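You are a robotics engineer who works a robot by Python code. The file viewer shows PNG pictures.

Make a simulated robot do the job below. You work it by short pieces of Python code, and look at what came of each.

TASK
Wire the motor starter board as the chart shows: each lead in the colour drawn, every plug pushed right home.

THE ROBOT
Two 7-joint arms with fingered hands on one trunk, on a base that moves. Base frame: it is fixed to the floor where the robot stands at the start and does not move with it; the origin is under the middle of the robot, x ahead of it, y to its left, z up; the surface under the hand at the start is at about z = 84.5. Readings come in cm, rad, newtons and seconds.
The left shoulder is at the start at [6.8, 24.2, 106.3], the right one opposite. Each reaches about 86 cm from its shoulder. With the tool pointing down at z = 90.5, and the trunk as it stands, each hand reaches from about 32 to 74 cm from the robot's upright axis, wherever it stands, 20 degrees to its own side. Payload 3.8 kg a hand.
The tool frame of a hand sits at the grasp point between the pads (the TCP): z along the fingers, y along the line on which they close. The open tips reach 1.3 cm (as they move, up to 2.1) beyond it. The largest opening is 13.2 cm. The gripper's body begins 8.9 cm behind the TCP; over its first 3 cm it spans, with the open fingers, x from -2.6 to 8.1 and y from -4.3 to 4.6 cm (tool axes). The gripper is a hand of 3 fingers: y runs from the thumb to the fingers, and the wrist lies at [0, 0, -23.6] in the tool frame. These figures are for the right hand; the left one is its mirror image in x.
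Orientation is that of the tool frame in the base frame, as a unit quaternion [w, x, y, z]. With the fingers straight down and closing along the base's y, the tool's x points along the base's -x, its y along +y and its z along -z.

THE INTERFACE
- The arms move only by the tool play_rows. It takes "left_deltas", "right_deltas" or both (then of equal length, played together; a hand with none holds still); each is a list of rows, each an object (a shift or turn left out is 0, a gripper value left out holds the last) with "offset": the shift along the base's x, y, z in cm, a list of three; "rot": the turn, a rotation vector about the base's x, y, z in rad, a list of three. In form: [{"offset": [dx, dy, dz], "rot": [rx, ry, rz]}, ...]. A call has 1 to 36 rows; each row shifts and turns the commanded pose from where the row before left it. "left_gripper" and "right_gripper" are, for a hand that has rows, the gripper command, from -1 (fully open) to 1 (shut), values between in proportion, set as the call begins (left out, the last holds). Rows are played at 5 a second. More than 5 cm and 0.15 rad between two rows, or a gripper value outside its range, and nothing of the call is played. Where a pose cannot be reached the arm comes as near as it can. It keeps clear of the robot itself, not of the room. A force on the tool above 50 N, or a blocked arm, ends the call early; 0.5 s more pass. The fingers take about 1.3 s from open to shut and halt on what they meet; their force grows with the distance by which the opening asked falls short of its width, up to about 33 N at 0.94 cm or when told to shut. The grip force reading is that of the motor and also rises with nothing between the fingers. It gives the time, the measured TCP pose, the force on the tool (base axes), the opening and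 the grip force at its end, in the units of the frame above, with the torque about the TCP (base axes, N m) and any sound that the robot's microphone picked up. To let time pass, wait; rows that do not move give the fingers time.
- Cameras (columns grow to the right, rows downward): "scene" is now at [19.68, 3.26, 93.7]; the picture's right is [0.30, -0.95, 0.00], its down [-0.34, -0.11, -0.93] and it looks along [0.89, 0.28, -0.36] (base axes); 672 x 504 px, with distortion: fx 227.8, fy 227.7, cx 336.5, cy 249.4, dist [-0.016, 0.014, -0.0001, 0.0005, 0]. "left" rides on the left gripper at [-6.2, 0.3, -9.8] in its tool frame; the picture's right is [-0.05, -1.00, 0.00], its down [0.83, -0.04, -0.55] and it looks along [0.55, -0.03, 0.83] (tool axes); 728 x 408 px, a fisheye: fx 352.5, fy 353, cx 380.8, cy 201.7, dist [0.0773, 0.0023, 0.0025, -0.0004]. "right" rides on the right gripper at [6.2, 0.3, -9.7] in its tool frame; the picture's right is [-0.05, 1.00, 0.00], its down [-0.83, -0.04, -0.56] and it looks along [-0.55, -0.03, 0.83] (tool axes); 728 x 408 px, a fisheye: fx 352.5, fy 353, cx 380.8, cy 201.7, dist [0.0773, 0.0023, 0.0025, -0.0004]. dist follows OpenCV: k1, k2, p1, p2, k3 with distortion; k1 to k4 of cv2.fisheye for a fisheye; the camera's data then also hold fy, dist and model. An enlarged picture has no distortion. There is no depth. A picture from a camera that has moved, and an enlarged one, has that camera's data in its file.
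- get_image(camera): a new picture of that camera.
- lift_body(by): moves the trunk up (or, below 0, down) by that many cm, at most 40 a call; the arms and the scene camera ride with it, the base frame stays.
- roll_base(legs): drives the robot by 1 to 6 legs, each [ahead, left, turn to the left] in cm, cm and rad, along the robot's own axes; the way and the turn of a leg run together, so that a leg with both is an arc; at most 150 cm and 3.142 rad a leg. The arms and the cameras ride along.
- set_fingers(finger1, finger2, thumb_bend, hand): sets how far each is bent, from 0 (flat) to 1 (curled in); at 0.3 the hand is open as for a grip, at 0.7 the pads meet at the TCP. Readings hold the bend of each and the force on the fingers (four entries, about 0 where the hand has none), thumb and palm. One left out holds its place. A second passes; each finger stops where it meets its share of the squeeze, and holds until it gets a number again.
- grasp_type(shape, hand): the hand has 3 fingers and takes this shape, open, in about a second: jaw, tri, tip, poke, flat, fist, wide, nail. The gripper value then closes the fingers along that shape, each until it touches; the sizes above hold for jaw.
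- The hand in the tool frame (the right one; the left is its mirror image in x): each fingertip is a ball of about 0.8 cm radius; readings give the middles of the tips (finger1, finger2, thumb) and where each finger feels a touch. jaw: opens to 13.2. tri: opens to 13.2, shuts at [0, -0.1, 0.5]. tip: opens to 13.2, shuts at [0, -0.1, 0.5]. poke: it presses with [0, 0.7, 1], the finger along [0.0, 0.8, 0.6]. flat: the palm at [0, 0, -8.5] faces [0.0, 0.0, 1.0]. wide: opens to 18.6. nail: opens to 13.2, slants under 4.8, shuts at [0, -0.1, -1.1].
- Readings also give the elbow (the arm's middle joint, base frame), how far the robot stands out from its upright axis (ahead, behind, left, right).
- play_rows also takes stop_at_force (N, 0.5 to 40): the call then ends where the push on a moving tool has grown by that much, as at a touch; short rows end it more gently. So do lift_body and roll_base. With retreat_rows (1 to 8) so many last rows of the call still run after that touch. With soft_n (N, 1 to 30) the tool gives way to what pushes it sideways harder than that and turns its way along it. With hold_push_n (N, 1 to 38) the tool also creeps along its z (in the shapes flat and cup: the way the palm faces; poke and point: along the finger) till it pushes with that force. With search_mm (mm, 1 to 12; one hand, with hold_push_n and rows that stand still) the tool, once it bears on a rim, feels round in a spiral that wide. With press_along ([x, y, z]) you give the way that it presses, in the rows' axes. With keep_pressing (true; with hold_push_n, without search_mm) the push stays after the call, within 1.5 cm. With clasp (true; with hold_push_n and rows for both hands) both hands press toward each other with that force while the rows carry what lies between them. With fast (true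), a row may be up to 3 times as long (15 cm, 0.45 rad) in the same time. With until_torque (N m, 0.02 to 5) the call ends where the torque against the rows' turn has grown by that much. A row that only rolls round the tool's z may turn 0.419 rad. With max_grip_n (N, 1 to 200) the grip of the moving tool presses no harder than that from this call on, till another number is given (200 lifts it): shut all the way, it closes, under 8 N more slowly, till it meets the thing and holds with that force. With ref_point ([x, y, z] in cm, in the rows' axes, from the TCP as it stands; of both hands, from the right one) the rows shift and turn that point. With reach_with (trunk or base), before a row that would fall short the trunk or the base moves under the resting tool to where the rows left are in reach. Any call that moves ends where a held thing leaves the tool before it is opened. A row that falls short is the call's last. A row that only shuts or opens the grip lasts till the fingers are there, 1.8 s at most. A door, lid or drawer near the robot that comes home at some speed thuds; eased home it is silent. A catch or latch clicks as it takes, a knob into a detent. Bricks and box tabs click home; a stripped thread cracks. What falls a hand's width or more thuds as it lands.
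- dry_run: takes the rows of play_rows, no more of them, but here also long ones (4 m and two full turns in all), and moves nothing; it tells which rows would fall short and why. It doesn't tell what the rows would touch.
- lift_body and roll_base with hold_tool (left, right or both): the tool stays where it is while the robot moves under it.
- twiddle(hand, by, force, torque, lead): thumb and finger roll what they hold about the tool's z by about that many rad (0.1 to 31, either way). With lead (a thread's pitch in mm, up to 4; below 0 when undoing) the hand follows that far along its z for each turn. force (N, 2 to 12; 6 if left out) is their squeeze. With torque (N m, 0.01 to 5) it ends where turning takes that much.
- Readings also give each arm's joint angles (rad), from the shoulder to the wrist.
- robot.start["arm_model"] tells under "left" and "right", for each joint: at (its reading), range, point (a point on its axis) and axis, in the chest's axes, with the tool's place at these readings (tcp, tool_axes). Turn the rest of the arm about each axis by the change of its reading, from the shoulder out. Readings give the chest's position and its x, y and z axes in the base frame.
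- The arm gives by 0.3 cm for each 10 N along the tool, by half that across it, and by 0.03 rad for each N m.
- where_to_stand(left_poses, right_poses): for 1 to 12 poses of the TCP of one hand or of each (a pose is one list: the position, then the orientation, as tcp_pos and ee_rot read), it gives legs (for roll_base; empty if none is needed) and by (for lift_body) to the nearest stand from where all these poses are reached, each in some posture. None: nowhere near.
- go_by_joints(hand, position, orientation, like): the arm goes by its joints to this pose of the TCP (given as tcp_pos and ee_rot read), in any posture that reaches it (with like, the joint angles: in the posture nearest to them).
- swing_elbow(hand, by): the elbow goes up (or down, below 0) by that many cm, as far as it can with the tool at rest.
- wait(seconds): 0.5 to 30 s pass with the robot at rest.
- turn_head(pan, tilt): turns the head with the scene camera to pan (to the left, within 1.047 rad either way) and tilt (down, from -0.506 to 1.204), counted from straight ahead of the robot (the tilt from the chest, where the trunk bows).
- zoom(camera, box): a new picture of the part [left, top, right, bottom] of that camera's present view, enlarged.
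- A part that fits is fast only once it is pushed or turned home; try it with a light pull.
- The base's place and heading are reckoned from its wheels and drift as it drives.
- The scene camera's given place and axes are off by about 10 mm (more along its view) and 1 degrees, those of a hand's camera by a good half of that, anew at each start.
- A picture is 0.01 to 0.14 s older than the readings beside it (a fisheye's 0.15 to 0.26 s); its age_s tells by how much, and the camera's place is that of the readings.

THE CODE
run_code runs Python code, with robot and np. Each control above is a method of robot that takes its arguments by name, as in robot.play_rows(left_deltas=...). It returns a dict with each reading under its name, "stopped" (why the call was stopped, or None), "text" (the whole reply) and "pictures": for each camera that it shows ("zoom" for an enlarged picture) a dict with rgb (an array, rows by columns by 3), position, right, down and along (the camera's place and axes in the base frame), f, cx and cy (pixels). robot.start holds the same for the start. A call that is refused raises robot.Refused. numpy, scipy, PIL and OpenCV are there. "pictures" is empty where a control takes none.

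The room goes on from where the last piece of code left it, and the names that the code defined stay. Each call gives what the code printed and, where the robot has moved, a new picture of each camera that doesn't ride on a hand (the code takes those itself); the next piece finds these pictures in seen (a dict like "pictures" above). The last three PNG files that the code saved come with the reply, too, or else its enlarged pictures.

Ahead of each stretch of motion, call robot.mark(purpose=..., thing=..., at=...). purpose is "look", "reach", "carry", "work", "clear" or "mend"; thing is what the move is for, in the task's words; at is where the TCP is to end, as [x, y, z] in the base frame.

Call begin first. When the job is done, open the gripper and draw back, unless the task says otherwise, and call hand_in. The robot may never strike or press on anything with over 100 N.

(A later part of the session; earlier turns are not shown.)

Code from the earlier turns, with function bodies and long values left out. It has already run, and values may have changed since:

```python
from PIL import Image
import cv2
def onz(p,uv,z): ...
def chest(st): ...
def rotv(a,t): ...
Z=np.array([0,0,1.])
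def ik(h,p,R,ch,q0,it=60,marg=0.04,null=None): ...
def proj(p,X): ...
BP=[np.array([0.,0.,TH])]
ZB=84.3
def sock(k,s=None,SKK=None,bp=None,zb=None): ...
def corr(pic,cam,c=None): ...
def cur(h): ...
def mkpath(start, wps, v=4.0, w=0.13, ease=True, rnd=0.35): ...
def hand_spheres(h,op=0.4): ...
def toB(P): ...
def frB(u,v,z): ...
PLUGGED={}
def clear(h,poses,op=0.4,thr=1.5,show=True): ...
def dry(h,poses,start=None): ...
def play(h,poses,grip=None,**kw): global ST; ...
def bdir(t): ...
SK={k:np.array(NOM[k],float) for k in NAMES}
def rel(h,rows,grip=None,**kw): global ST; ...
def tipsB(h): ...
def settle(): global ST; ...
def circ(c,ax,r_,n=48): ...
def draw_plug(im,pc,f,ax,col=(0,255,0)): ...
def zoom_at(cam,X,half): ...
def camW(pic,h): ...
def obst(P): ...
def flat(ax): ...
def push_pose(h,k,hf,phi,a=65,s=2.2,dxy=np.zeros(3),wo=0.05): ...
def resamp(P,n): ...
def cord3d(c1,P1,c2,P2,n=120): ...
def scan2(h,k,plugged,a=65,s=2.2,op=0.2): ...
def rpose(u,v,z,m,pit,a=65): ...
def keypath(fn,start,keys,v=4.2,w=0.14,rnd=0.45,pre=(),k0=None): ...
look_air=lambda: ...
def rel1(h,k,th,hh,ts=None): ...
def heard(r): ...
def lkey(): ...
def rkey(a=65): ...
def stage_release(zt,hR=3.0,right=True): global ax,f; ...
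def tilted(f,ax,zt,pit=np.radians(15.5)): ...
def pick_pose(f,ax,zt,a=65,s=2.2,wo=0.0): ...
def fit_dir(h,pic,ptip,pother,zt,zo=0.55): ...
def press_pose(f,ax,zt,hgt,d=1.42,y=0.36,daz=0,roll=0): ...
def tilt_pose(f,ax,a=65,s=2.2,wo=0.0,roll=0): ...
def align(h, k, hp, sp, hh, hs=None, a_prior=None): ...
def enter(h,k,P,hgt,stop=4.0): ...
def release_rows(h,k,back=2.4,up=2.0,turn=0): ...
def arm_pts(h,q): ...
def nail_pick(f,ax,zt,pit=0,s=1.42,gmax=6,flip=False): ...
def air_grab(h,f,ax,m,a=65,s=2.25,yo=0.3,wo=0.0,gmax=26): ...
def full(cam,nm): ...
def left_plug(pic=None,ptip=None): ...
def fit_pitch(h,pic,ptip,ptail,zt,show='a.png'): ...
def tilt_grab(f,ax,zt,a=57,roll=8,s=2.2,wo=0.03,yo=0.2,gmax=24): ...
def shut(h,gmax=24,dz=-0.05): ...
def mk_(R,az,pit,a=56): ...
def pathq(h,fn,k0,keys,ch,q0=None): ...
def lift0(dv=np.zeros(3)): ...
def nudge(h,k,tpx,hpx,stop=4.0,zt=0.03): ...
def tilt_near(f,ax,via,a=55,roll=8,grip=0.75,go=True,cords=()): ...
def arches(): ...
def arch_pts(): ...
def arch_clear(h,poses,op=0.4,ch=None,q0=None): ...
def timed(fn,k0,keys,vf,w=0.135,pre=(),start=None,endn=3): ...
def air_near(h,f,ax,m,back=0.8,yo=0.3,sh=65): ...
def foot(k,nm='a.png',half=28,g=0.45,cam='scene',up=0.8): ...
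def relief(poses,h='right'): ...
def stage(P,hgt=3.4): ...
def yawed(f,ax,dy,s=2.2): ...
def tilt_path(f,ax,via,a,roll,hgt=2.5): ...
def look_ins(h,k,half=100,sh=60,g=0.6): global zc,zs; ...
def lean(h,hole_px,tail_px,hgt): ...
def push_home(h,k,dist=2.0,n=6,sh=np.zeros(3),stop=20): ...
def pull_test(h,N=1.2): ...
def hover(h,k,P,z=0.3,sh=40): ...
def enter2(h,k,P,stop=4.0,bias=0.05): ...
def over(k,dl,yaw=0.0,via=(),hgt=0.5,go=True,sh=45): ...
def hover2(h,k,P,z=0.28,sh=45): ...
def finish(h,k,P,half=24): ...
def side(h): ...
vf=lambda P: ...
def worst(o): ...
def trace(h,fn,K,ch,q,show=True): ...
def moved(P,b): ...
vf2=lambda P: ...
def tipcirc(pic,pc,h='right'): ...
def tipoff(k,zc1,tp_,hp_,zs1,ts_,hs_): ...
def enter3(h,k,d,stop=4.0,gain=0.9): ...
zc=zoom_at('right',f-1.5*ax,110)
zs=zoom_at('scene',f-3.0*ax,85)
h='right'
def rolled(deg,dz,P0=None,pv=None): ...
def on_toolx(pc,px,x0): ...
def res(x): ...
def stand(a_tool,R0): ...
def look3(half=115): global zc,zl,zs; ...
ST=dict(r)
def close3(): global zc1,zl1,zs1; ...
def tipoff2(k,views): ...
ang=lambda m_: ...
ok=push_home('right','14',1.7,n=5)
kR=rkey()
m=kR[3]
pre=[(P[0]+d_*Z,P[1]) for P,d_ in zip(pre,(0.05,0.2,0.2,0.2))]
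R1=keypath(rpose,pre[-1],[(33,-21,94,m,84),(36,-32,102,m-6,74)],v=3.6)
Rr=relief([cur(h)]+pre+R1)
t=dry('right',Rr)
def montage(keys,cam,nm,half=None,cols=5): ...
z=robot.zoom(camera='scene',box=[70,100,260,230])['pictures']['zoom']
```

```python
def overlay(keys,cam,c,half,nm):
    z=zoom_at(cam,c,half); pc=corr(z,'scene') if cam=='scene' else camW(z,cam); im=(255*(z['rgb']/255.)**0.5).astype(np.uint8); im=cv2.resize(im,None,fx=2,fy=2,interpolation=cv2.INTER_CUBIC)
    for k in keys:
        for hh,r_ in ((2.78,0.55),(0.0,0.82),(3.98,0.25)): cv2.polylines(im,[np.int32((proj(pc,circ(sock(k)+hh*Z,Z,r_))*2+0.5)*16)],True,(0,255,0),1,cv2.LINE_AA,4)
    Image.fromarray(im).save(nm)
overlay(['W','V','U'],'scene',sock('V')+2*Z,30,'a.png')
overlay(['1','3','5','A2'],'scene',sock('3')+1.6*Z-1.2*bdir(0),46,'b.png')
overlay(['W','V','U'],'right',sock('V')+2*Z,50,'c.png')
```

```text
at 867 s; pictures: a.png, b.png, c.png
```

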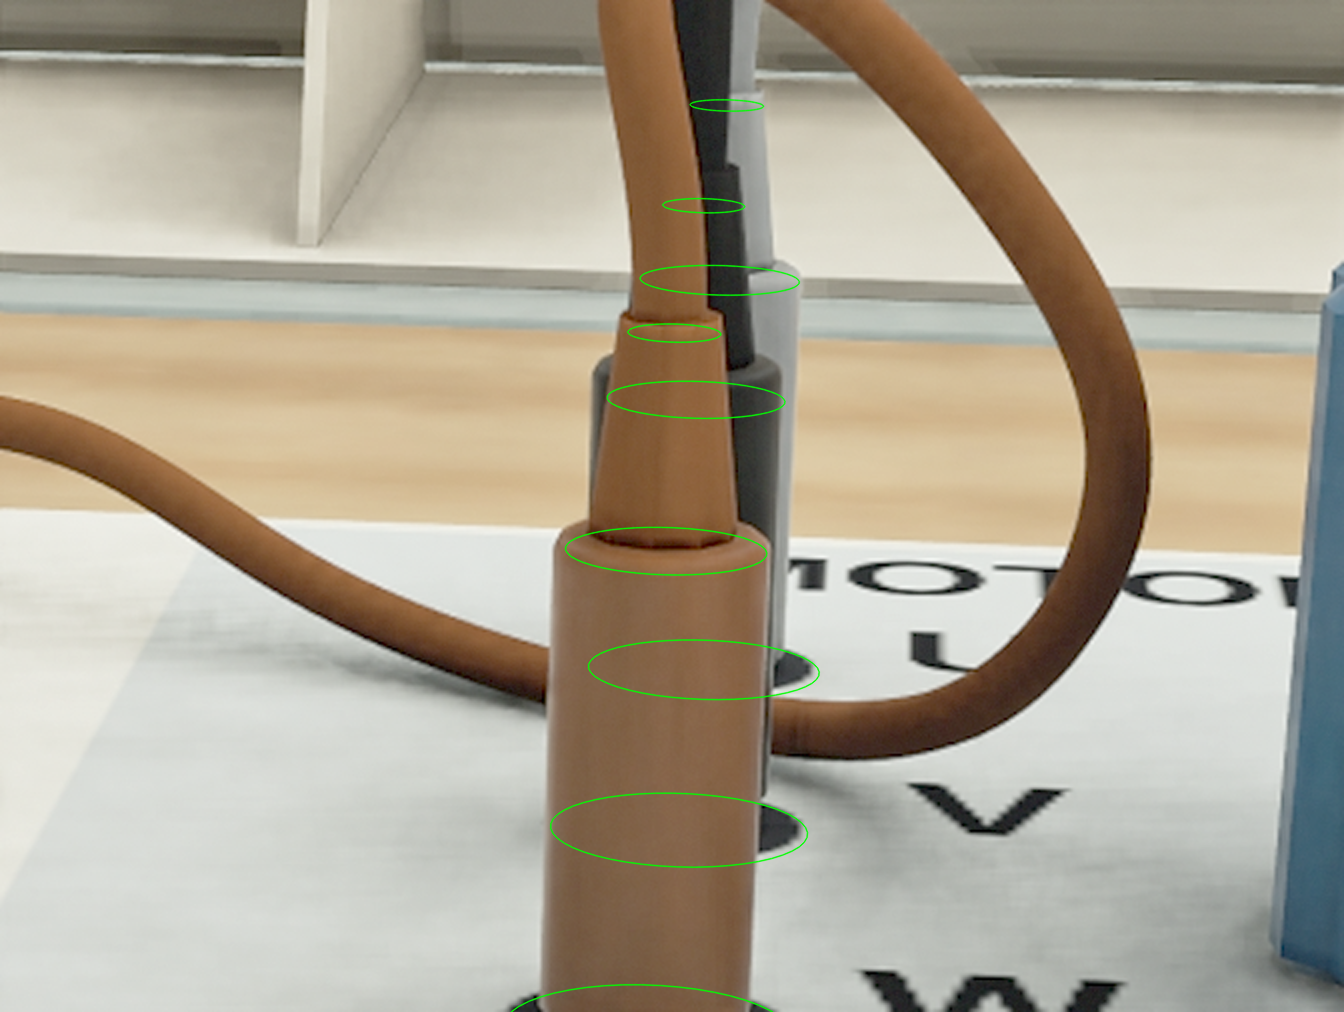

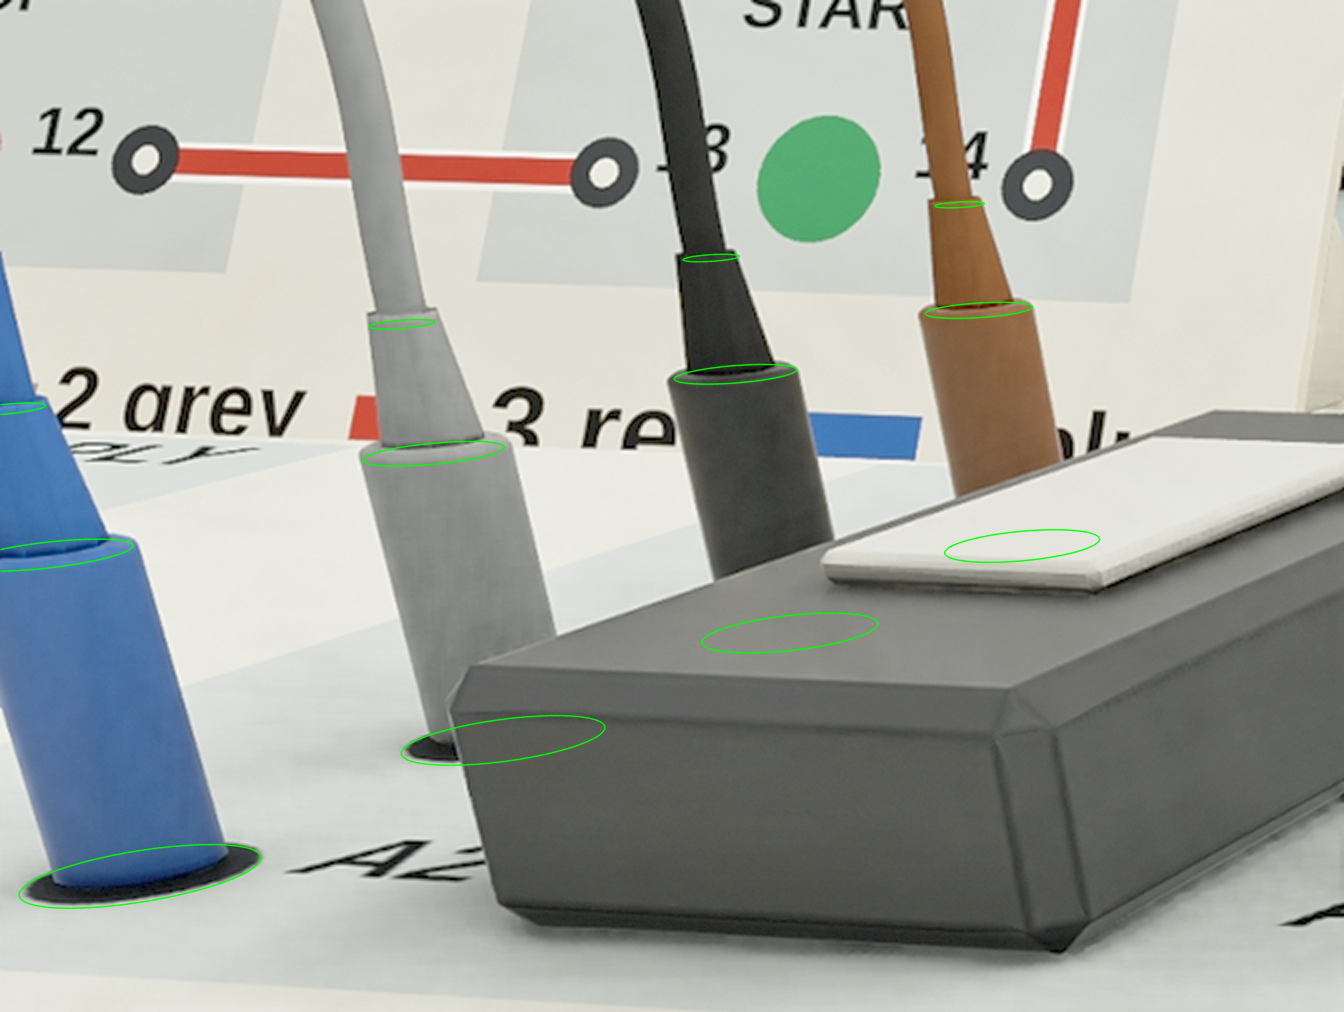

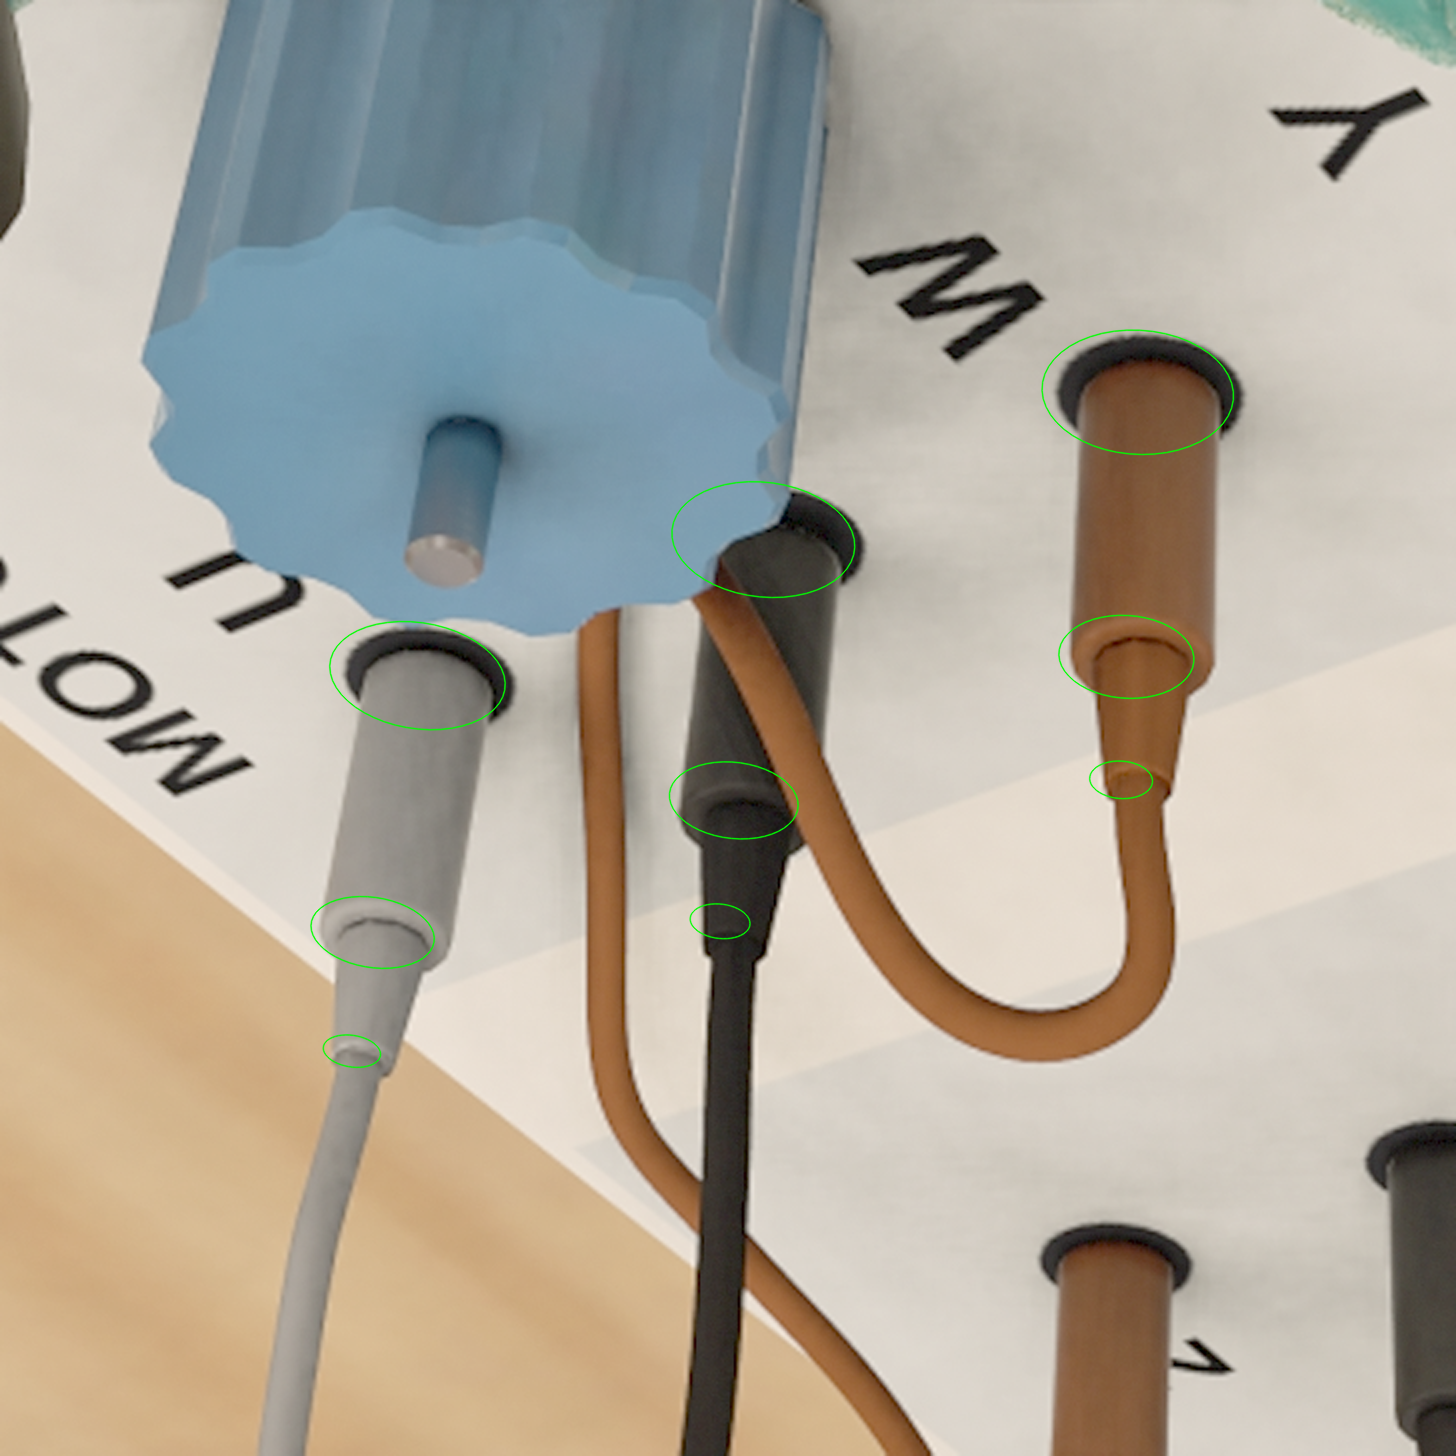

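```python
print('     ',' '.join('%4d'%m for m in range(0,360,15))); scan2('right','V',[],op=0.3); scan2('left','V',[],op=0.3)
zsV=robot.zoom(camera='scene',box=[235,85,435,265])['pictures']['zoom']; Image.fromarray((255*(zsV['rgb']/255.)**0.7).astype(np.uint8)).save('a.png')
zrV=robot.zoom(camera='right',box=[310,215,503,408])['pictures']['zoom']; Image.fromarray((255*(zrV['rgb']/255.)**0.7).astype(np.uint8)).save('b.png'); print(zsV['rgb'].shape,zrV['rgb'].shape)
```

```text
         0   15   30   45   60   75   90  105  120  135  150  165  180  195  210  225  240  255  270  285  300  315  330  345
r V    0.0 -1.0 -1.1 -0.5 -0.6 -0.2 -0.1  0.1  0.7  0.7  0.3  0.2  0.0 -1.0 -1.1 -0.5 -0.6 -0.8 -1.1 -1.1 -0.8 -0.3  0.0  0.6
l V    0.0  0.9  1.5  1.3  0.7  0.1 -0.1 -0.2 -0.6 -0.5 -1.1 -1.0 -0.2 -0.3 -1.1 -1.1 -1.1 -0.3 -0.1 -0.2 -0.6 -0.5 -1.1 -1.0
(506, 672, 3) (728, 728, 3)
at 867 s; pictures: a.png, b.png
```

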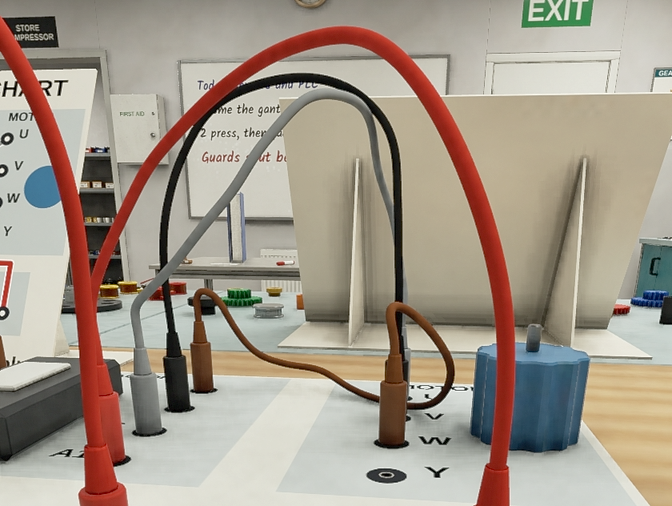

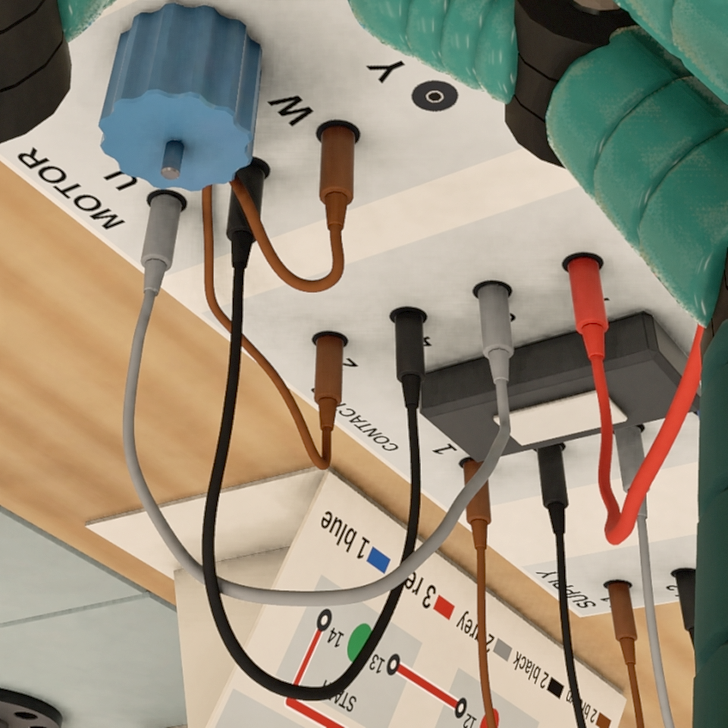

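```python
cs=corr(zsV,'scene'); cr_=camW(zrV,'right'); cr_['position']=cr_['position']+sock('W')-onz(cr_,[(338,135)],ZB)[0]
def show3(nm,X): print(nm,np.round(toB(X)-[0,0,ZB],1).tolist())
BR=cord3d(cs,[(393,352),(392,320),(398,306),(415,313),(438,338),(450,368)],cr_,[(336,228),(337,262),(330,280),(312,288),(292,282),(268,250),(248,210),(234,182)],60); show3('brown',BR)
BK=cord3d(cs,[(402,335),(398,260),(397,170),(385,125),(350,88),(300,77),(245,87),(195,128),(170,185),(163,260),(171,333)],cr_,[(240,266),(234,370),(218,480),(209,560),(222,630),(260,678),(315,694),(360,672),(395,600),(415,510),(412,405)],100); show3('black',BK)
GY=cord3d(cs,[(404,295),(396,240),(380,175),(371,120),(350,98),(320,93),(285,112),(250,160),(200,235),(155,285),(137,310),(141,348)],cr_,[(151,290),(135,360),(129,440),(145,505),(185,565),(240,592),(320,598),(385,585),(440,535),(485,470),(503,420),(501,380)],100); show3('grey',GY)
z=zoom_at('scene',frB(41,-8,93),110); im=z['rgb'].copy(); RA_=np.array([(45,0,88.5),(44.8,-0.5,92),(43,-3.5,96),(40,-8.5,98),(37,-13,96),(36,-14.5,92),(36,-14.5,88.5)]); D=resamp([frB(*x) for x in RA_],40)
for p_ in proj(corr(z,'scene'),D): cv2.circle(im,tuple(np.int32(p_)),2,(0,255,0),-1)
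Image.fromarray(im).save('a.png')
z=robot.get_image(camera='left')['pictures']['left']; im=z['rgb'].copy()
for p_ in proj(camW(z,'left'),D): cv2.circle(im,tuple(np.int32(p_)),2,(0,255,0),-1)
Image.fromarray(im).save('b.png')
```

```text
brown [[49.0, -11.4, 4.2], [49.0, -11.3, 4.8], [49.0, -11.3, 5.4], [49.2, -11.4, 5.9], [49.9, -11.5, 6.0], [50.4, -11.9, 5.9], [50.6, -12.4, 5.5], [50.7, -12.9, 5.0], [50.8, -13.3, 4.6], [51.0, -13.6, 4.0], [51.3, -13.9, 3.4]]
black [[52.8, -11.6, 4.6], [52.8, -11.4, 6.4], [52.9, -11.3, 8.2], [52.9, -11.3, 9.9], [53.1, -11.2, 11.3], [53.4, -10.9, 12.6], [53.8, -10.4, 13.7], [54.1, -9.4, 14.7], [54.3, -7.8, 15.4], [54.4, -6.0, 15.5], [54.1, -4.2, 15.2], [53.7, -2.7, 14.4], [53.5, -1.5, 13.1], [53.5, -0.5, 11.6], [53.2, -0.1, 9.9], [52.9, 0.1, 8.1], [52.7, 0.1, 6.3], [52.8, 0.0, 4.3]]
grey [[56.3, -11.9, 5.3], [57.1, -11.6, 6.0], [57.4, -11.3, 7.5], [57.6, -10.9, 8.9], [57.4, -10.4, 10.2], [56.6, -10.1, 11.7], [55.5, -10.0, 13.0], [54.1, -9.7, 13.9], [52.8, -9.3, 14.2], [51.5, -8.8, 14.3], [50.3, -8.3, 14.2], [49.5, -7.1, 13.7], [49.3, -6.2, 12.8], [48.5, -5.6, 11.7], [48.0, -4.9, 10.6], [47.8, -4.2, 9.5], [48.1, -3.1, 8.5], [48.4, -1.9, 7.5], [48.8, -0.6, 6.3], [49.0, 0.2, 5.0]]
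at 867 s; pictures: a.png, b.png
```

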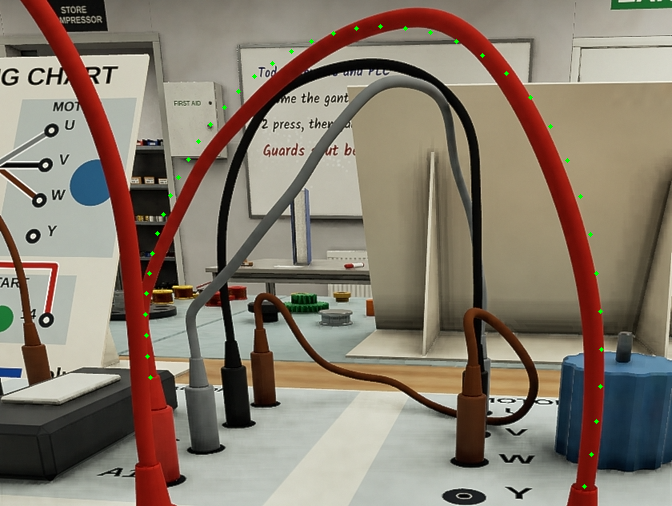

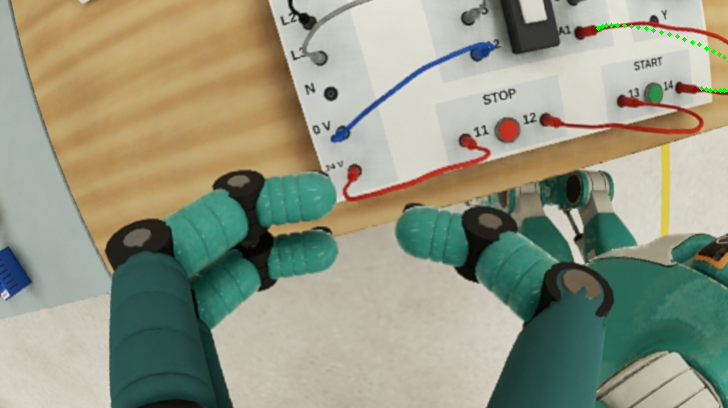

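```python
BR2=np.vstack([BR,[frB(52.2,-14.2,ZB+1.8),frB(53.6,-13.8,ZB+0.6),frB(55,-12.3,ZB+0.2)]])
CORD={'brown':resamp(BR2,30),'black':resamp(BK,50)[3:],'grey':resamp(GY,50),'red':resamp([frB(*x)+np.array([1.,0.3,0.3])*np.sin(np.pi*i/6) for i,x in enumerate(RA_)],50)}
def spheres2(h,op):
    C,r_,nm=hand_spheres(h,op); s=1 if h=='right' else -1
    return np.vstack([C,[[-s*4.0,0,-12.3],[-s*4.0,0,-14.3]]]),np.r_[r_,1.9,1.9],nm+['block','block']
def evalP(h,P,op):
    C,r_,nm=spheres2(h,op); X=P[0]+C@P[1].T; ob=obst(X); hard=(9,); 
    for k,d in ob.items():
        if k in('plugV','table'): continue
        d=d-r_+(0.5 if k=='board' else 0); j=d.argmin()
        if d[j]<hard[0]: hard=(round(float(d[j]),2),k,nm[j])
    soft={}
    for k,D in CORD.items():
        d=np.linalg.norm(X[:,None]-D[None],axis=2).min(1)-r_-0.15; j=d.argmin(); soft[k]=(round(float(d[j]),1),nm[j])
    return hard,soft
res_=[]
for hh in ('right','left'):
  for a in (55,65,75,85,100,115):
    for s in (2.35,3.2):
      for m in range(0,360,10):
        P=push_pose(hh,'V',0.15,np.radians(m-180),a,s); h1,s1=evalP(hh,P,0.2); h2,s2=evalP(hh,(P[0]-0.4*Z,P[1]),-0.5)
        hard=min(h1,h2); sf={k:min(s1[k],s2[k]) for k in s1}; sc=min(hard[0],1.0)*2+sum(min(v[0],0.3)*w_ for v,w_ in zip(sf.values(),(1,0.7,0.5,0.4)))
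        res_.append((round(sc,2),hh,a,s,m,hard,sf))
res_.sort(key=lambda x:-x[0])
for x in res_[:22]: print(x)
print(); 
for x in [x for x in res_ if x[1]=='right' and 130<=x[4]<=300][:8]: print(x)
```

```text
(2.26, 'left', 115, 3.2, 50, (0.74, 'motor', 'thumb'), {'brown': (0.3, 'f2'), 'black': (0.5, 'f1'), 'grey': (0.7, 'cam'), 'red': (6.8, 'palm')})
(2.22, 'left', 55, 3.2, 30, (1.19, 'plugU', 'f1'), {'brown': (1.3, 'f1'), 'black': (-0.0, 'block'), 'grey': (-0.4, 'palm'), 'red': (9.5, 'f2')})
(2.16, 'left', 55, 3.2, 20, (0.79, 'plugU', 'f1'), {'brown': (1.2, 'f1'), 'black': (0.6, 'block'), 'grey': (-0.1, 'palm'), 'red': (10.4, 'f2')})
(1.8, 'left', 55, 2.35, 20, (0.71, 'board', 'f1'), {'brown': (0.6, 'f1'), 'black': (0.7, 'block'), 'grey': (-0.5, 'palm'), 'red': (10.5, 'f2')})
(1.78, 'left', 115, 3.2, 60, (0.75, 'plugW', 'f2'), {'brown': (-0.2, 'f2'), 'black': (0.3, 'cam'), 'grey': (0.5, 'cam'), 'red': (7.4, 'palm')})
(1.67, 'left', 100, 3.2, 60, (1.18, 'plugW', 'f2'), {'brown': (0.7, 'f2'), 'black': (-0.5, 'palm'), 'grey': (-0.8, 'palm'), 'red': (7.2, 'f2')})
(1.64, 'left', 115, 3.2, 40, (0.43, 'motor', 'thumb'), {'brown': (0.7, 'f2'), 'black': (0.5, 'f1'), 'grey': (1.0, 'cam'), 'red': (5.7, 'block')})
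(1.61, 'left', 55, 3.2, 40, (1.08, 'plugU', 'thumb'), {'brown': (1.5, 'f1'), 'black': (-0.8, 'block'), 'grey': (-0.5, 'palm'), 'red': (8.7, 'f2')})
(1.51, 'left', 55, 2.35, 30, (0.71, 'board', 'f1'), {'brown': (0.8, 'f1'), 'black': (0.1, 'block'), 'grey': (-0.8, 'palm'), 'red': (9.6, 'f2')})
(1.46, 'right', 55, 3.2, 340, (0.59, 'motor', 'f2'), {'brown': (0.6, 'f2'), 'black': (1.4, 'thumb'), 'grey': (-0.7, 'thumb'), 'red': (10.9, 'thumb')})
(1.46, 'right', 115, 3.2, 170, (1.08, 'motor', 'thumb'), {'brown': (0.9, 'f1'), 'black': (-0.3, 'palm'), 'grey': (-1.5, 'palm'), 'red': (8.9, 'f1')})
(1.44, 'right', 65, 3.2, 340, (0.63, 'motor', 'f2'), {'brown': (0.6, 'f2'), 'black': (0.9, 'palm'), 'grey': (-0.9, 'palm'), 'red': (10.1, 'thumb')})
(1.43, 'left', 100, 3.2, 50, (1.48, 'motor', 'thumb'), {'brown': (1.1, 'f2'), 'black': (-0.7, 'palm'), 'grey': (-1.0, 'palm'), 'red': (7.2, 'f2')})
(1.39, 'right', 65, 3.2, 160, (0.78, 'plugW', 'f1'), {'brown': (-0.0, 'thumb'), 'black': (1.1, 'block'), 'grey': (-1.0, 'palm'), 'red': (1.7, 'cam')})
(1.38, 'left', 75, 2.35, 30, (1.13, 'plugU', 'f1'), {'brown': (1.1, 'thumb'), 'black': (-0.7, 'palm'), 'grey': (-1.1, 'palm'), 'red': (8.8, 'block')})
(1.36, 'left', 75, 3.2, 30, (1.13, 'plugU', 'f1'), {'brown': (1.5, 'thumb'), 'black': (-0.8, 'palm'), 'grey': (-1.0, 'palm'), 'red': (8.8, 'f2')})
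(1.29, 'right', 65, 3.2, 170, (0.43, 'plugW', 'f1'), {'brown': (0.3, 'thumb'), 'black': (1.4, 'thumb'), 'grey': (-0.4, 'block'), 'red': (1.7, 'palm')})
(1.28, 'left', 55, 3.2, 10, (0.25, 'plugU', 'f1'), {'brown': (1.0, 'f1'), 'black': (1.2, 'block'), 'grey': (0.4, 'palm'), 'red': (11.2, 'f2')})
(1.25, 'left', 75, 3.2, 20, (0.88, 'plugU', 'f1'), {'brown': (1.2, 'thumb'), 'black': (-0.4, 'palm'), 'grey': (-1.3, 'palm'), 'red': (9.2, 'block')})
(1.25, 'left', 85, 3.2, 260, (0.69, 'motor', 'f1'), {'brown': (0.2, 'thumb'), 'black': (-0.5, 'block'), 'grey': (-0.2, 'palm'), 'red': (6.8, 'thumb')})
(1.24, 'left', 100, 2.35, 60, (1.05, 'plugW', 'f2'), {'brown': (0.6, 'f2'), 'black': (-0.9, 'palm'), 'grey': (-1.1, 'cam'), 'red': (7.3, 'palm')})
(1.22, 'left', 100, 2.35, 50, (1.09, 'motor', 'thumb'), {'brown': (1.1, 'f2'), 'black': (-1.0, 'palm'), 'grey': (-1.0, 'palm'), 'red': (7.3, 'palm')})

(1.46, 'right', 115, 3.2, 170, (1.08, 'motor', 'thumb'), {'brown': (0.9, 'f1'), 'black': (-0.3, 'palm'), 'grey': (-1.5, 'palm'), 'red': (8.9, 'f1')})
(1.39, 'right', 65, 3.2, 160, (0.78, 'plugW', 'f1'), {'brown': (-0.0, 'thumb'), 'black': (1.1, 'block'), 'grey': (-1.0, 'palm'), 'red': (1.7, 'cam')})
(1.29, 'right', 65, 3.2, 170, (0.43, 'plugW', 'f1'), {'brown': (0.3, 'thumb'), 'black': (1.4, 'thumb'), 'grey': (-0.4, 'block'), 'red': (1.7, 'palm')})
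(1.12, 'right', 115, 3.2, 160, (0.66, 'motor', 'thumb'), {'brown': (0.7, 'thumb'), 'black': (-0.1, 'f1'), 'grey': (-1.1, 'palm'), 'red': (8.6, 'cam')})
(1.11, 'right', 115, 2.35, 170, (0.94, 'motor', 'thumb'), {'brown': (0.6, 'thumb'), 'black': (-0.2, 'palm'), 'grey': (-2.1, 'palm'), 'red': (8.9, 'cam')})
(0.94, 'right', 65, 3.2, 150, (0.93, 'motor', 'thumb'), {'brown': (-0.3, 'thumb'), 'black': (0.7, 'block'), 'grey': (-1.9, 'palm'), 'red': (1.4, 'cam')})
(0.9, 'right', 115, 3.2, 180, (0.9, 'plugW', 'f1'), {'brown': (0.6, 'f1'), 'black': (-0.6, 'palm'), 'grey': (-1.8, 'palm'), 'red': (8.6, 'f1')})
(0.77, 'right', 55, 3.2, 160, (0.79, 'plugW', 'f1'), {'brown': (-0.4, 'thumb'), 'black': (1.5, 'thumb'), 'grey': (-0.6, 'block'), 'red': (-0.8, 'wrist')})
at 867 s; pictures: none, as the robot has not moved
```

```python
h='right'; res_=[]
for a in (58,62,66,70,74):
  for m in range(152,180,4):
    s=3.45; P=push_pose(h,'V',0.15,np.radians(m-180),a,s); h1,s1=evalP(h,P,0.2); h2,s2=evalP(h,(P[0]-0.55*Z,P[1]),-0.75)
    hard=min(h1,h2); sf={k:min(s1[k],s2[k]) for k in s1}; sc=min(hard[0],0.8)*2+sum(min(v[0],0.3)*w_ for v,w_ in zip(sf.values(),(1,0.7,0.5,0.4))); res_.append((round(sc,2),a,m,hard,sf))
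res_.sort(key=lambda x:-x[0])
for x in res_[:6]: print(x)
_,aV,mV,_,_=res_[0]; PV=push_pose(h,'V',0.15,np.radians(mV-180),aV,3.45)
q,e=ik(h,*PV,chest(ST),np.array(ST['right_joint angles']),200); print('ik',e,np.round(q,2))
out=[]
for az in range(130,300,15):
  for sl in (0.15,0.3,0.45,0.6,0.8):
    worst={}; hw=(9,)
    for t in np.linspace(0.5,14,20):
        P=(PV[0]+t*(Z+sl*bdir(np.radians(az))),PV[1]); h1,s1=evalP(h,P,0.2); hw=min(hw,h1)
        for k,v in s1.items(): worst[k]=min(worst.get(k,(9,)),v)
    out.append((round(min(hw[0],0.8)*2+sum(min(v[0],0.3)*w_ for v,w_ in zip(worst.values(),(1,0.7,0.5,0.4))),2),az,sl,hw,worst))
out.sort(key=lambda x:-x[0])
for x in out[:6]: print(x)
```

```text
(1.31, 62, 160, (0.69, 'plugW', 'f1'), {'brown': (-0.1, 'thumb'), 'black': (1.2, 'thumb'), 'grey': (-0.6, 'block'), 'red': (1.1, 'palm')})
(1.28, 70, 164, (0.65, 'plugW', 'f1'), {'brown': (0.3, 'thumb'), 'black': (0.4, 'block'), 'grey': (-1.3, 'palm'), 'red': (1.3, 'cam')})
(1.23, 62, 156, (0.83, 'plugW', 'f1'), {'brown': (-0.2, 'thumb'), 'black': (1.2, 'thumb'), 'grey': (-1.0, 'palm'), 'red': (1.2, 'palm')})
(1.23, 66, 164, (0.6, 'plugW', 'f1'), {'brown': (0.1, 'thumb'), 'black': (1.1, 'block'), 'grey': (-0.8, 'palm'), 'red': (1.5, 'cam')})
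(1.23, 66, 168, (0.45, 'plugW', 'f1'), {'brown': (0.2, 'thumb'), 'black': (1.2, 'thumb'), 'grey': (-0.4, 'palm'), 'red': (1.7, 'cam')})
(1.22, 62, 164, (0.57, 'plugW', 'f1'), {'brown': (-0.0, 'thumb'), 'black': (1.2, 'thumb'), 'grey': (-0.5, 'block'), 'red': (1.0, 'palm')})
ik 0.026332146777981486 [ 2.49  0.32 -1.81  1.56  1.53 -1.21 -0.19]
(1.03, 175, 0.45, (0.73, 'plugW', 'f1'), {'brown': (0.3, 'f1'), 'black': (0.7, 'f2'), 'grey': (-0.6, 'f2'), 'red': (-1.6, 'cam')})
(1.0, 160, 0.15, (1.17, 'plugW', 'f1'), {'brown': (0.5, 'thumb'), 'black': (0.7, 'f2'), 'grey': (-1.1, 'f2'), 'red': (-1.4, 'cam')})
(0.99, 130, 0.6, (1.17, 'plugW', 'f1'), {'brown': (0.3, 'thumb'), 'black': (0.4, 'thumb'), 'grey': (-1.2, 'f2'), 'red': (-1.3, 'cam')})
(0.99, 175, 0.15, (1.16, 'plugW', 'f1'), {'brown': (0.5, 'f1'), 'black': (0.5, 'f2'), 'grey': (-1.2, 'f2'), 'red': (-1.3, 'cam')})
(0.99, 190, 0.15, (1.14, 'plugW', 'f1'), {'brown': (0.4, 'f1'), 'black': (0.4, 'f2'), 'grey': (-1.2, 'f2'), 'red': (-1.3, 'cam')})
(0.99, 295, 0.8, (1.05, 'motor', 'thumb'), {'brown': (0.3, 'f1'), 'black': (-0.9, 'f2'), 'grey': (-0.8, 'palm'), 'red': (1.0, 'cam')})
at 867 s; pictures: none, as the robot has not moved
```

```python
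aV,mV=66,164; PV=push_pose(h,'V',0.15,np.radians(mV-180),aV,3.45); Rb=rotv(Z,BP[-1][2])
def pathscore(W,show=False):
    W=np.vstack([W,[0,0,0.9]]); pts=np.vstack([np.linspace(a,b,7)[:-1] for a,b in zip(W[:-1],W[1:])]+[W[-1:]]); worst={}; hw=(9,); acc=0
    for d in pts:
        h1,s1=evalP(h,(PV[0]+Rb@d,PV[1]),0.2); hw=min(hw,h1)
        for k,v in s1.items(): worst[k]=min(worst.get(k,(9,)),v)
    sc=min(hw[0],0.9)*2+sum(min(v[0],c_)*w_ for v,w_,c_ in zip(worst.values(),(1,0.8,0.6,0.6),(0.5,0.6,0.5,1.2)))-0.004*np.linalg.norm(np.diff(W,axis=0),axis=1).sum()
    if show: print(round(sc,2),hw,worst)
    return sc
W0=np.array([(-3,-14,9),(-2.8,-5,6),(-2.3,-0.6,4.6),(-0.8,0,2.6)],float); best=pathscore(W0,True); rng=np.random.default_rng(0)
for it in range(350):
    W=W0.copy(); i=rng.integers(1,4); W[i]+=rng.normal(0,0.5,3); s_=pathscore(W)
    if s_>best: best,W0=s_,W
print(np.round(W0,1)); pathscore(W0,True)
wps=[(PV[0]+Rb@d,PV[1]) for d in W0]
poses=mkpath(cur(h),wps[:2],v=3.6,w=0.13,ease=False)+mkpath(wps[1],wps[2:]+[(PV[0]+1.2*Z,PV[1])],v=1.5,rnd=0.3)
worst={}; hw=(9,)
for P in poses:
    h1,s1=evalP(h,P,0.2); hw=min(hw,h1)
    for k,v in s1.items(): worst[k]=min(worst.get(k,(9,)),v)
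print(len(poses),hw,worst); arch_clear(h,poses[-3:]); print(dry(h,poses+[PV,(PV[0]-1.5*Z,PV[1])])[:200])
```

```text
0.61 (0.82, 'plugW', 'f1') {'brown': (-0.3, 'f1'), 'black': (0.6, 'f2'), 'grey': (-0.9, 'f2'), 'red': (-1.0, 'cam')}
[[ -3.  -14.    9. ]
 [ -2.1  -4.5   6.7]
 [ -1.8  -0.3   5.8]
 [  1.    0.4   4.1]]
2.26 (1.1, 'plugW', 'f1') {'brown': (0.9, 'thumb'), 'black': (0.5, 'f1'), 'grey': (-0.9, 'f2'), 'red': (0.3, 'cam')}
18 (1.14, 'plugW', 'f1') {'brown': (1.0, 'thumb'), 'black': (0.5, 'f2'), 'grey': (-0.8, 'f2'), 'red': (0.3, 'cam')}
right arch hand (0.1, 'thumb', 0, 'arch1') arm (10.0, 2, 'arch1')
every row is in reach
right fingertips at the last pose, as now bent (base frame): [[52.4, 3.5, 85.6], [54.3, 4.7, 86.4], [54.8, 1.1, 86.8]]
at 867 s; pictures: scene
```

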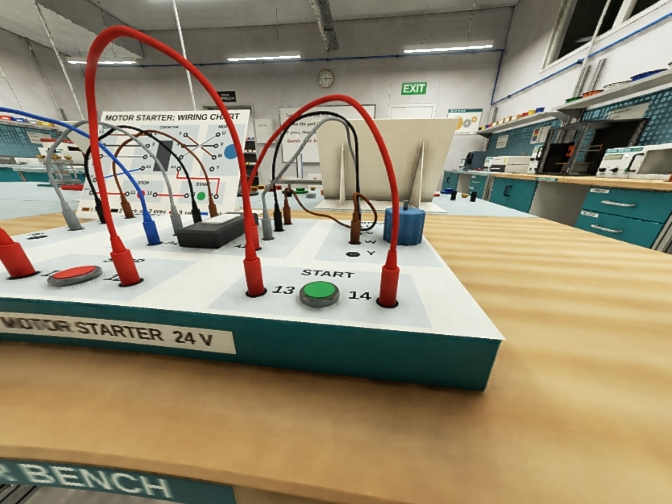

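```python
robot.mark(purpose='mend',thing='plug in socket V',at=PV[0].tolist())
play(h,poses,grip=0.77); settle(); print(ST['right_finger forces'],ST['right_mean force'])
ax=-Z; f=sock('V')+0.15*Z
def lookV(half=100,sh=36):
    global zc,zs
    zc=zoom_at('right',sock('V')+3*Z,half); zs=zoom_at('scene',sock('V')+3.2*Z,sh)
    for z_,pc,nm in ((zc,camW(zc,'right'),'a.png'),(zs,corr(zs,'scene'),'b.png')):
        im=draw_plug(tipcirc(z_,pc),pc,f,ax); cv2.polylines(im,[np.int32(proj(pc,circ(sock('V'),Z,0.82))*16)],True,(255,255,0),1,cv2.LINE_AA,4); Image.fromarray(im).save(nm)
    print('px tail',proj(camW(zc,'right'),[f-3.98*ax,f-2.78*ax,sock('V')]).round().tolist())
lookV()
```

```text
stopped: None t 870.7 err [ 0.01 -0.01 -0.01] 0.006 F [0.4, 0.0, 0.2] w 1.53 q [ 2.48  0.37 -1.75  1.54  1.59 -1.22 -0.35] elbow [ 32.05 -36.89 120.76]
[0.0, 0.0, 0.0, 0.0, 0.0, 0.0] [-0.23, -0.14, 0.04]
px tail [[345.0, 471.0], [365.0, 389.0], [407.0, 219.0]]
at 871 s; pictures: scene, a.png, b.png
```

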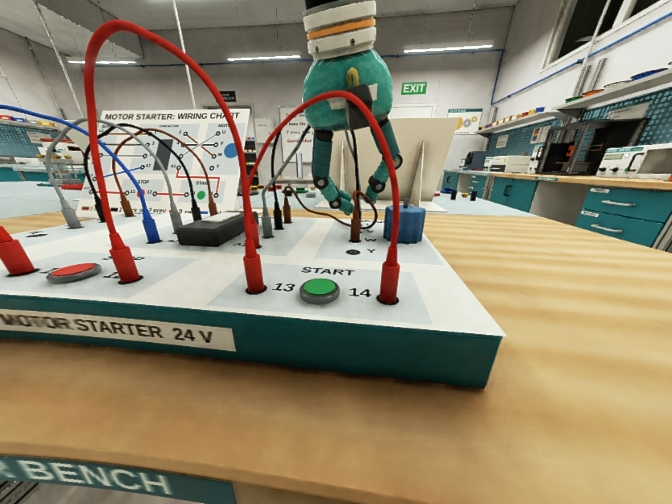

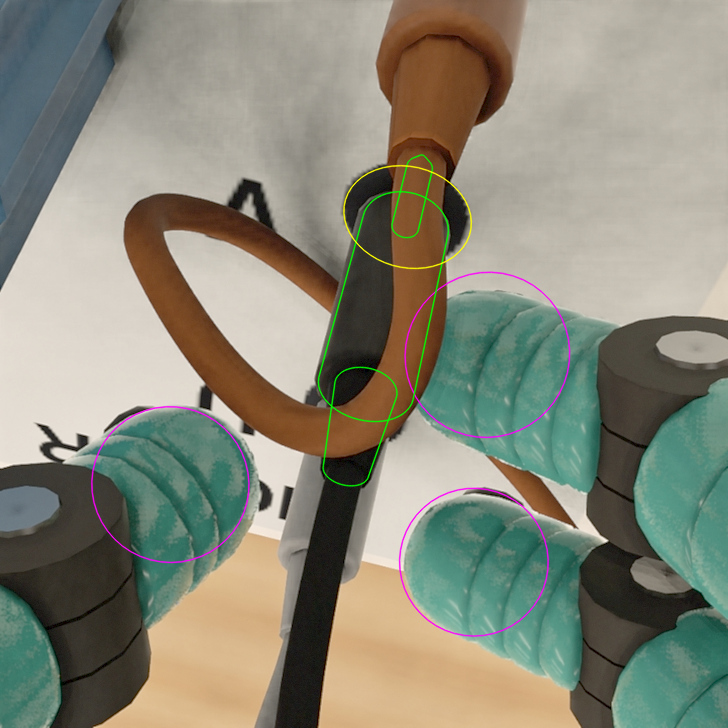

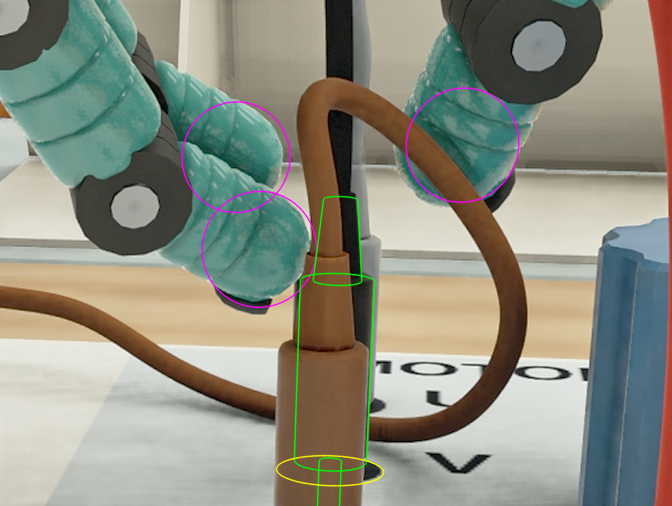

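```python
d=PV[0]-cur(h)[0]+0.08*flat(-PV[1][:,0])*0; rel(h,[0.55*d,0.3*d,0.15*d],stop_at_force=4)
rel(h,[np.zeros(3)],grip=1.0,max_grip_n=20); settle(); settle(); T_=np.array(ST[h+'_fingertips']); print(T_.tolist(),'span',round(np.linalg.norm(T_[1]-T_[2]),2),ST[h+'_finger forces'],ST.get('right_touch'),ST['right_mean force'],np.round(tipsB(h)-np.r_[SK['V'][:2],ZB],2).tolist()); lookV()
```

```text
stopped: None t 872.2 posB [ 52.46 -11.44  88.34] F [0.0, -0.8, -0.1] w 1.53 ff 0.1 fF [0.1, 0.0, 0.0, 0.1, 0.0, 0.0]
stopped: None t 873.7 posB [ 52.54 -11.66  88.28] F [1.7, -2.0, 0.0] w 0.1 ff 18.8 fF [0.1, 4.9, 0.0, 0.0, 10.3, 0.0]
[[1.16, -0.01, 0.16], [-1.21, 0.16, 0.26], [-0.08, -0.54, 0.2]] span 1.33 [0.0, 6.7, 0.1, 0.0, 16.1, 0.0] [None, [-0.64, 0.54, -0.13], [0.23, -0.07, 0.26]] [2.52, -3.09, 0.45] [[-1.43, -0.48, 3.14], [0.71, 0.28, 3.85], [-0.2, -0.67, 3.65]]
px tail [[348.0, 476.0], [370.0, 383.0], [417.0, 190.0]]
at 875 s; pictures: scene, a.png, b.png
```

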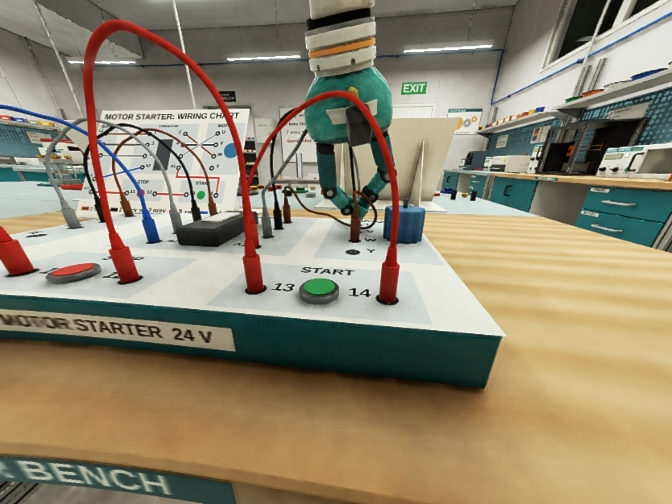

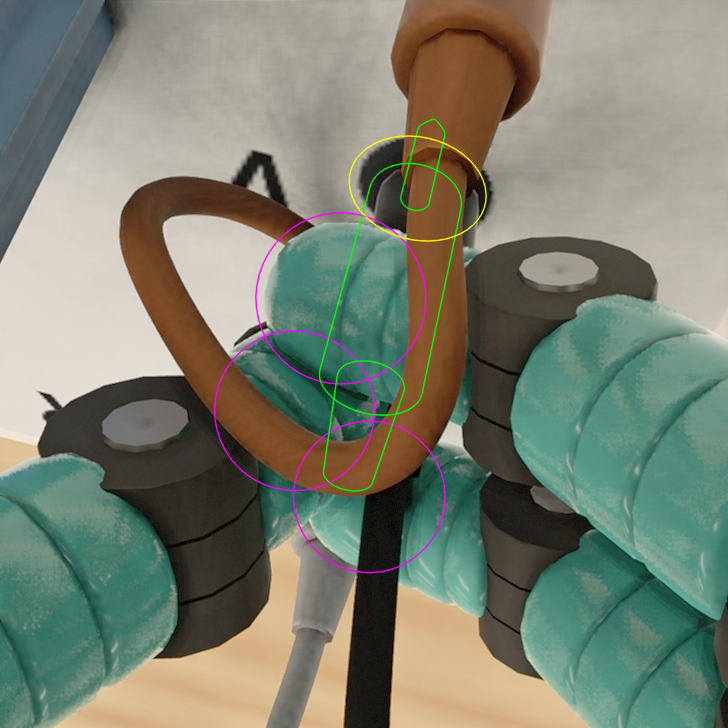

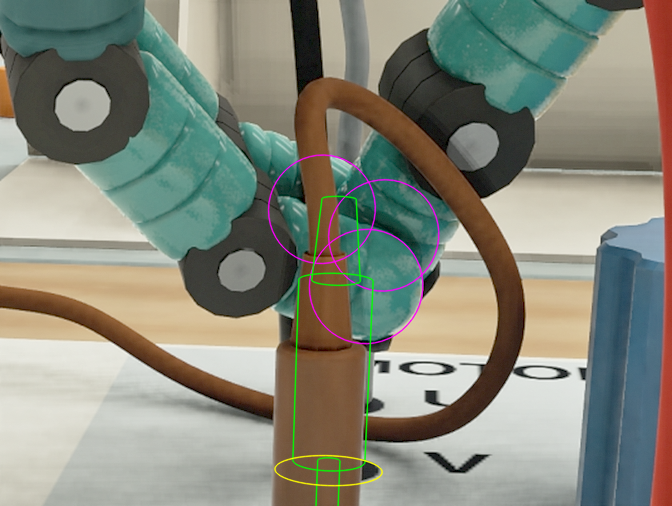

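```python
import inspect
print(ST['text'])
overlay(['W','V','U'],'scene',sock('V')+2*Z,30,'a.png')
Image.fromarray(robot.get_image(camera='right')['pictures']['right']['rgb']).save('b.png')
print(cur('right'), sock('V'), tipsB('right'))
```

```text
clock: 874.7
left_tcp_pos: [31.92, 35.68, 111.46]
left_ee_rot: [0.13, 0.022, 0.991, -0.005]
left_ft_force: [0.1, 0.2, -0.5]
left_mean force: [0.15, 0.11, 0.39]
left_torque: [-0.01, -0.03, 0.03]
left_gripper_width: 1.77
left_finger_force: 0.0
left_shape: nail
left_bend: [0.7, 0.7, 0.53]
left_finger forces: [0.0, 0.0, 0.0, 0.0, 0.1, 0.1]
left_fingertips: [[-1.18, 1.78, -1.07], [1.26, 1.85, -1.01], [-0.03, -1.91, -1.2]]
left_joint angles: [2.314, 2.292, -1.082, 2.026, -1.08, 1.958, -1.253]
left_elbow: [3.64, 42.85, 115.17]
right_tcp_pos: [54.01, 2.6, 88.19]
right_ee_rot: [0.202, -0.246, 0.946, -0.055]
right_ft_force: [3.5, -4.0, 0.4]
right_mean force: [2.52, -3.09, 0.45]
right_torque: [-0.01, -0.01, 0.02]
right_gripper_width: 0.0
right_finger_force: 20.2
right_shape: tip
right_bend: [0.74, 0.73, 0.72]
right_finger forces: [0.0, 6.7, 0.1, 0.0, 16.1, 0.0]
right_fingertips: [[1.16, -0.01, 0.16], [-1.21, 0.16, 0.26], [-0.08, -0.54, 0.2]]
right_touch: [-, [-0.64, 0.54, -0.13], [0.23, -0.07, 0.26]]
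right_joint angles: [2.456, 0.363, -1.758, 1.541, 1.567, -1.215, -0.337]
right_elbow: [41.67, -25.36, 120.13]
trunk travel left (down, up): [-37.5, 10.6]
robot x, y, heading: [3.31, -11.4, 0.034]
stands out: [53.3, 28.0, 61.4, 30.4]
chest position: [7.51, -11.37, 107.29]
chest axes: [[0.8911, 0.0306, -0.4529], [-0.0342, 0.9994, 0.0003], [0.4526, 0.0152, 0.8916]]
head pan, tilt: [0.353, 0.36]
(array([54.01,  2.6 , 88.19]), array([[-0.8 , -0.44,  0.41],
       [-0.49,  0.87, -0.  ],
       [-0.36, -0.2 , -0.91]])) [54.4   2.87 84.5 ] [[ 51.57 -11.98  87.63]
 [ 53.71 -11.22  88.35]
 [ 52.8  -12.18  88.15]]
at 875 s; pictures: a.png, b.png
```

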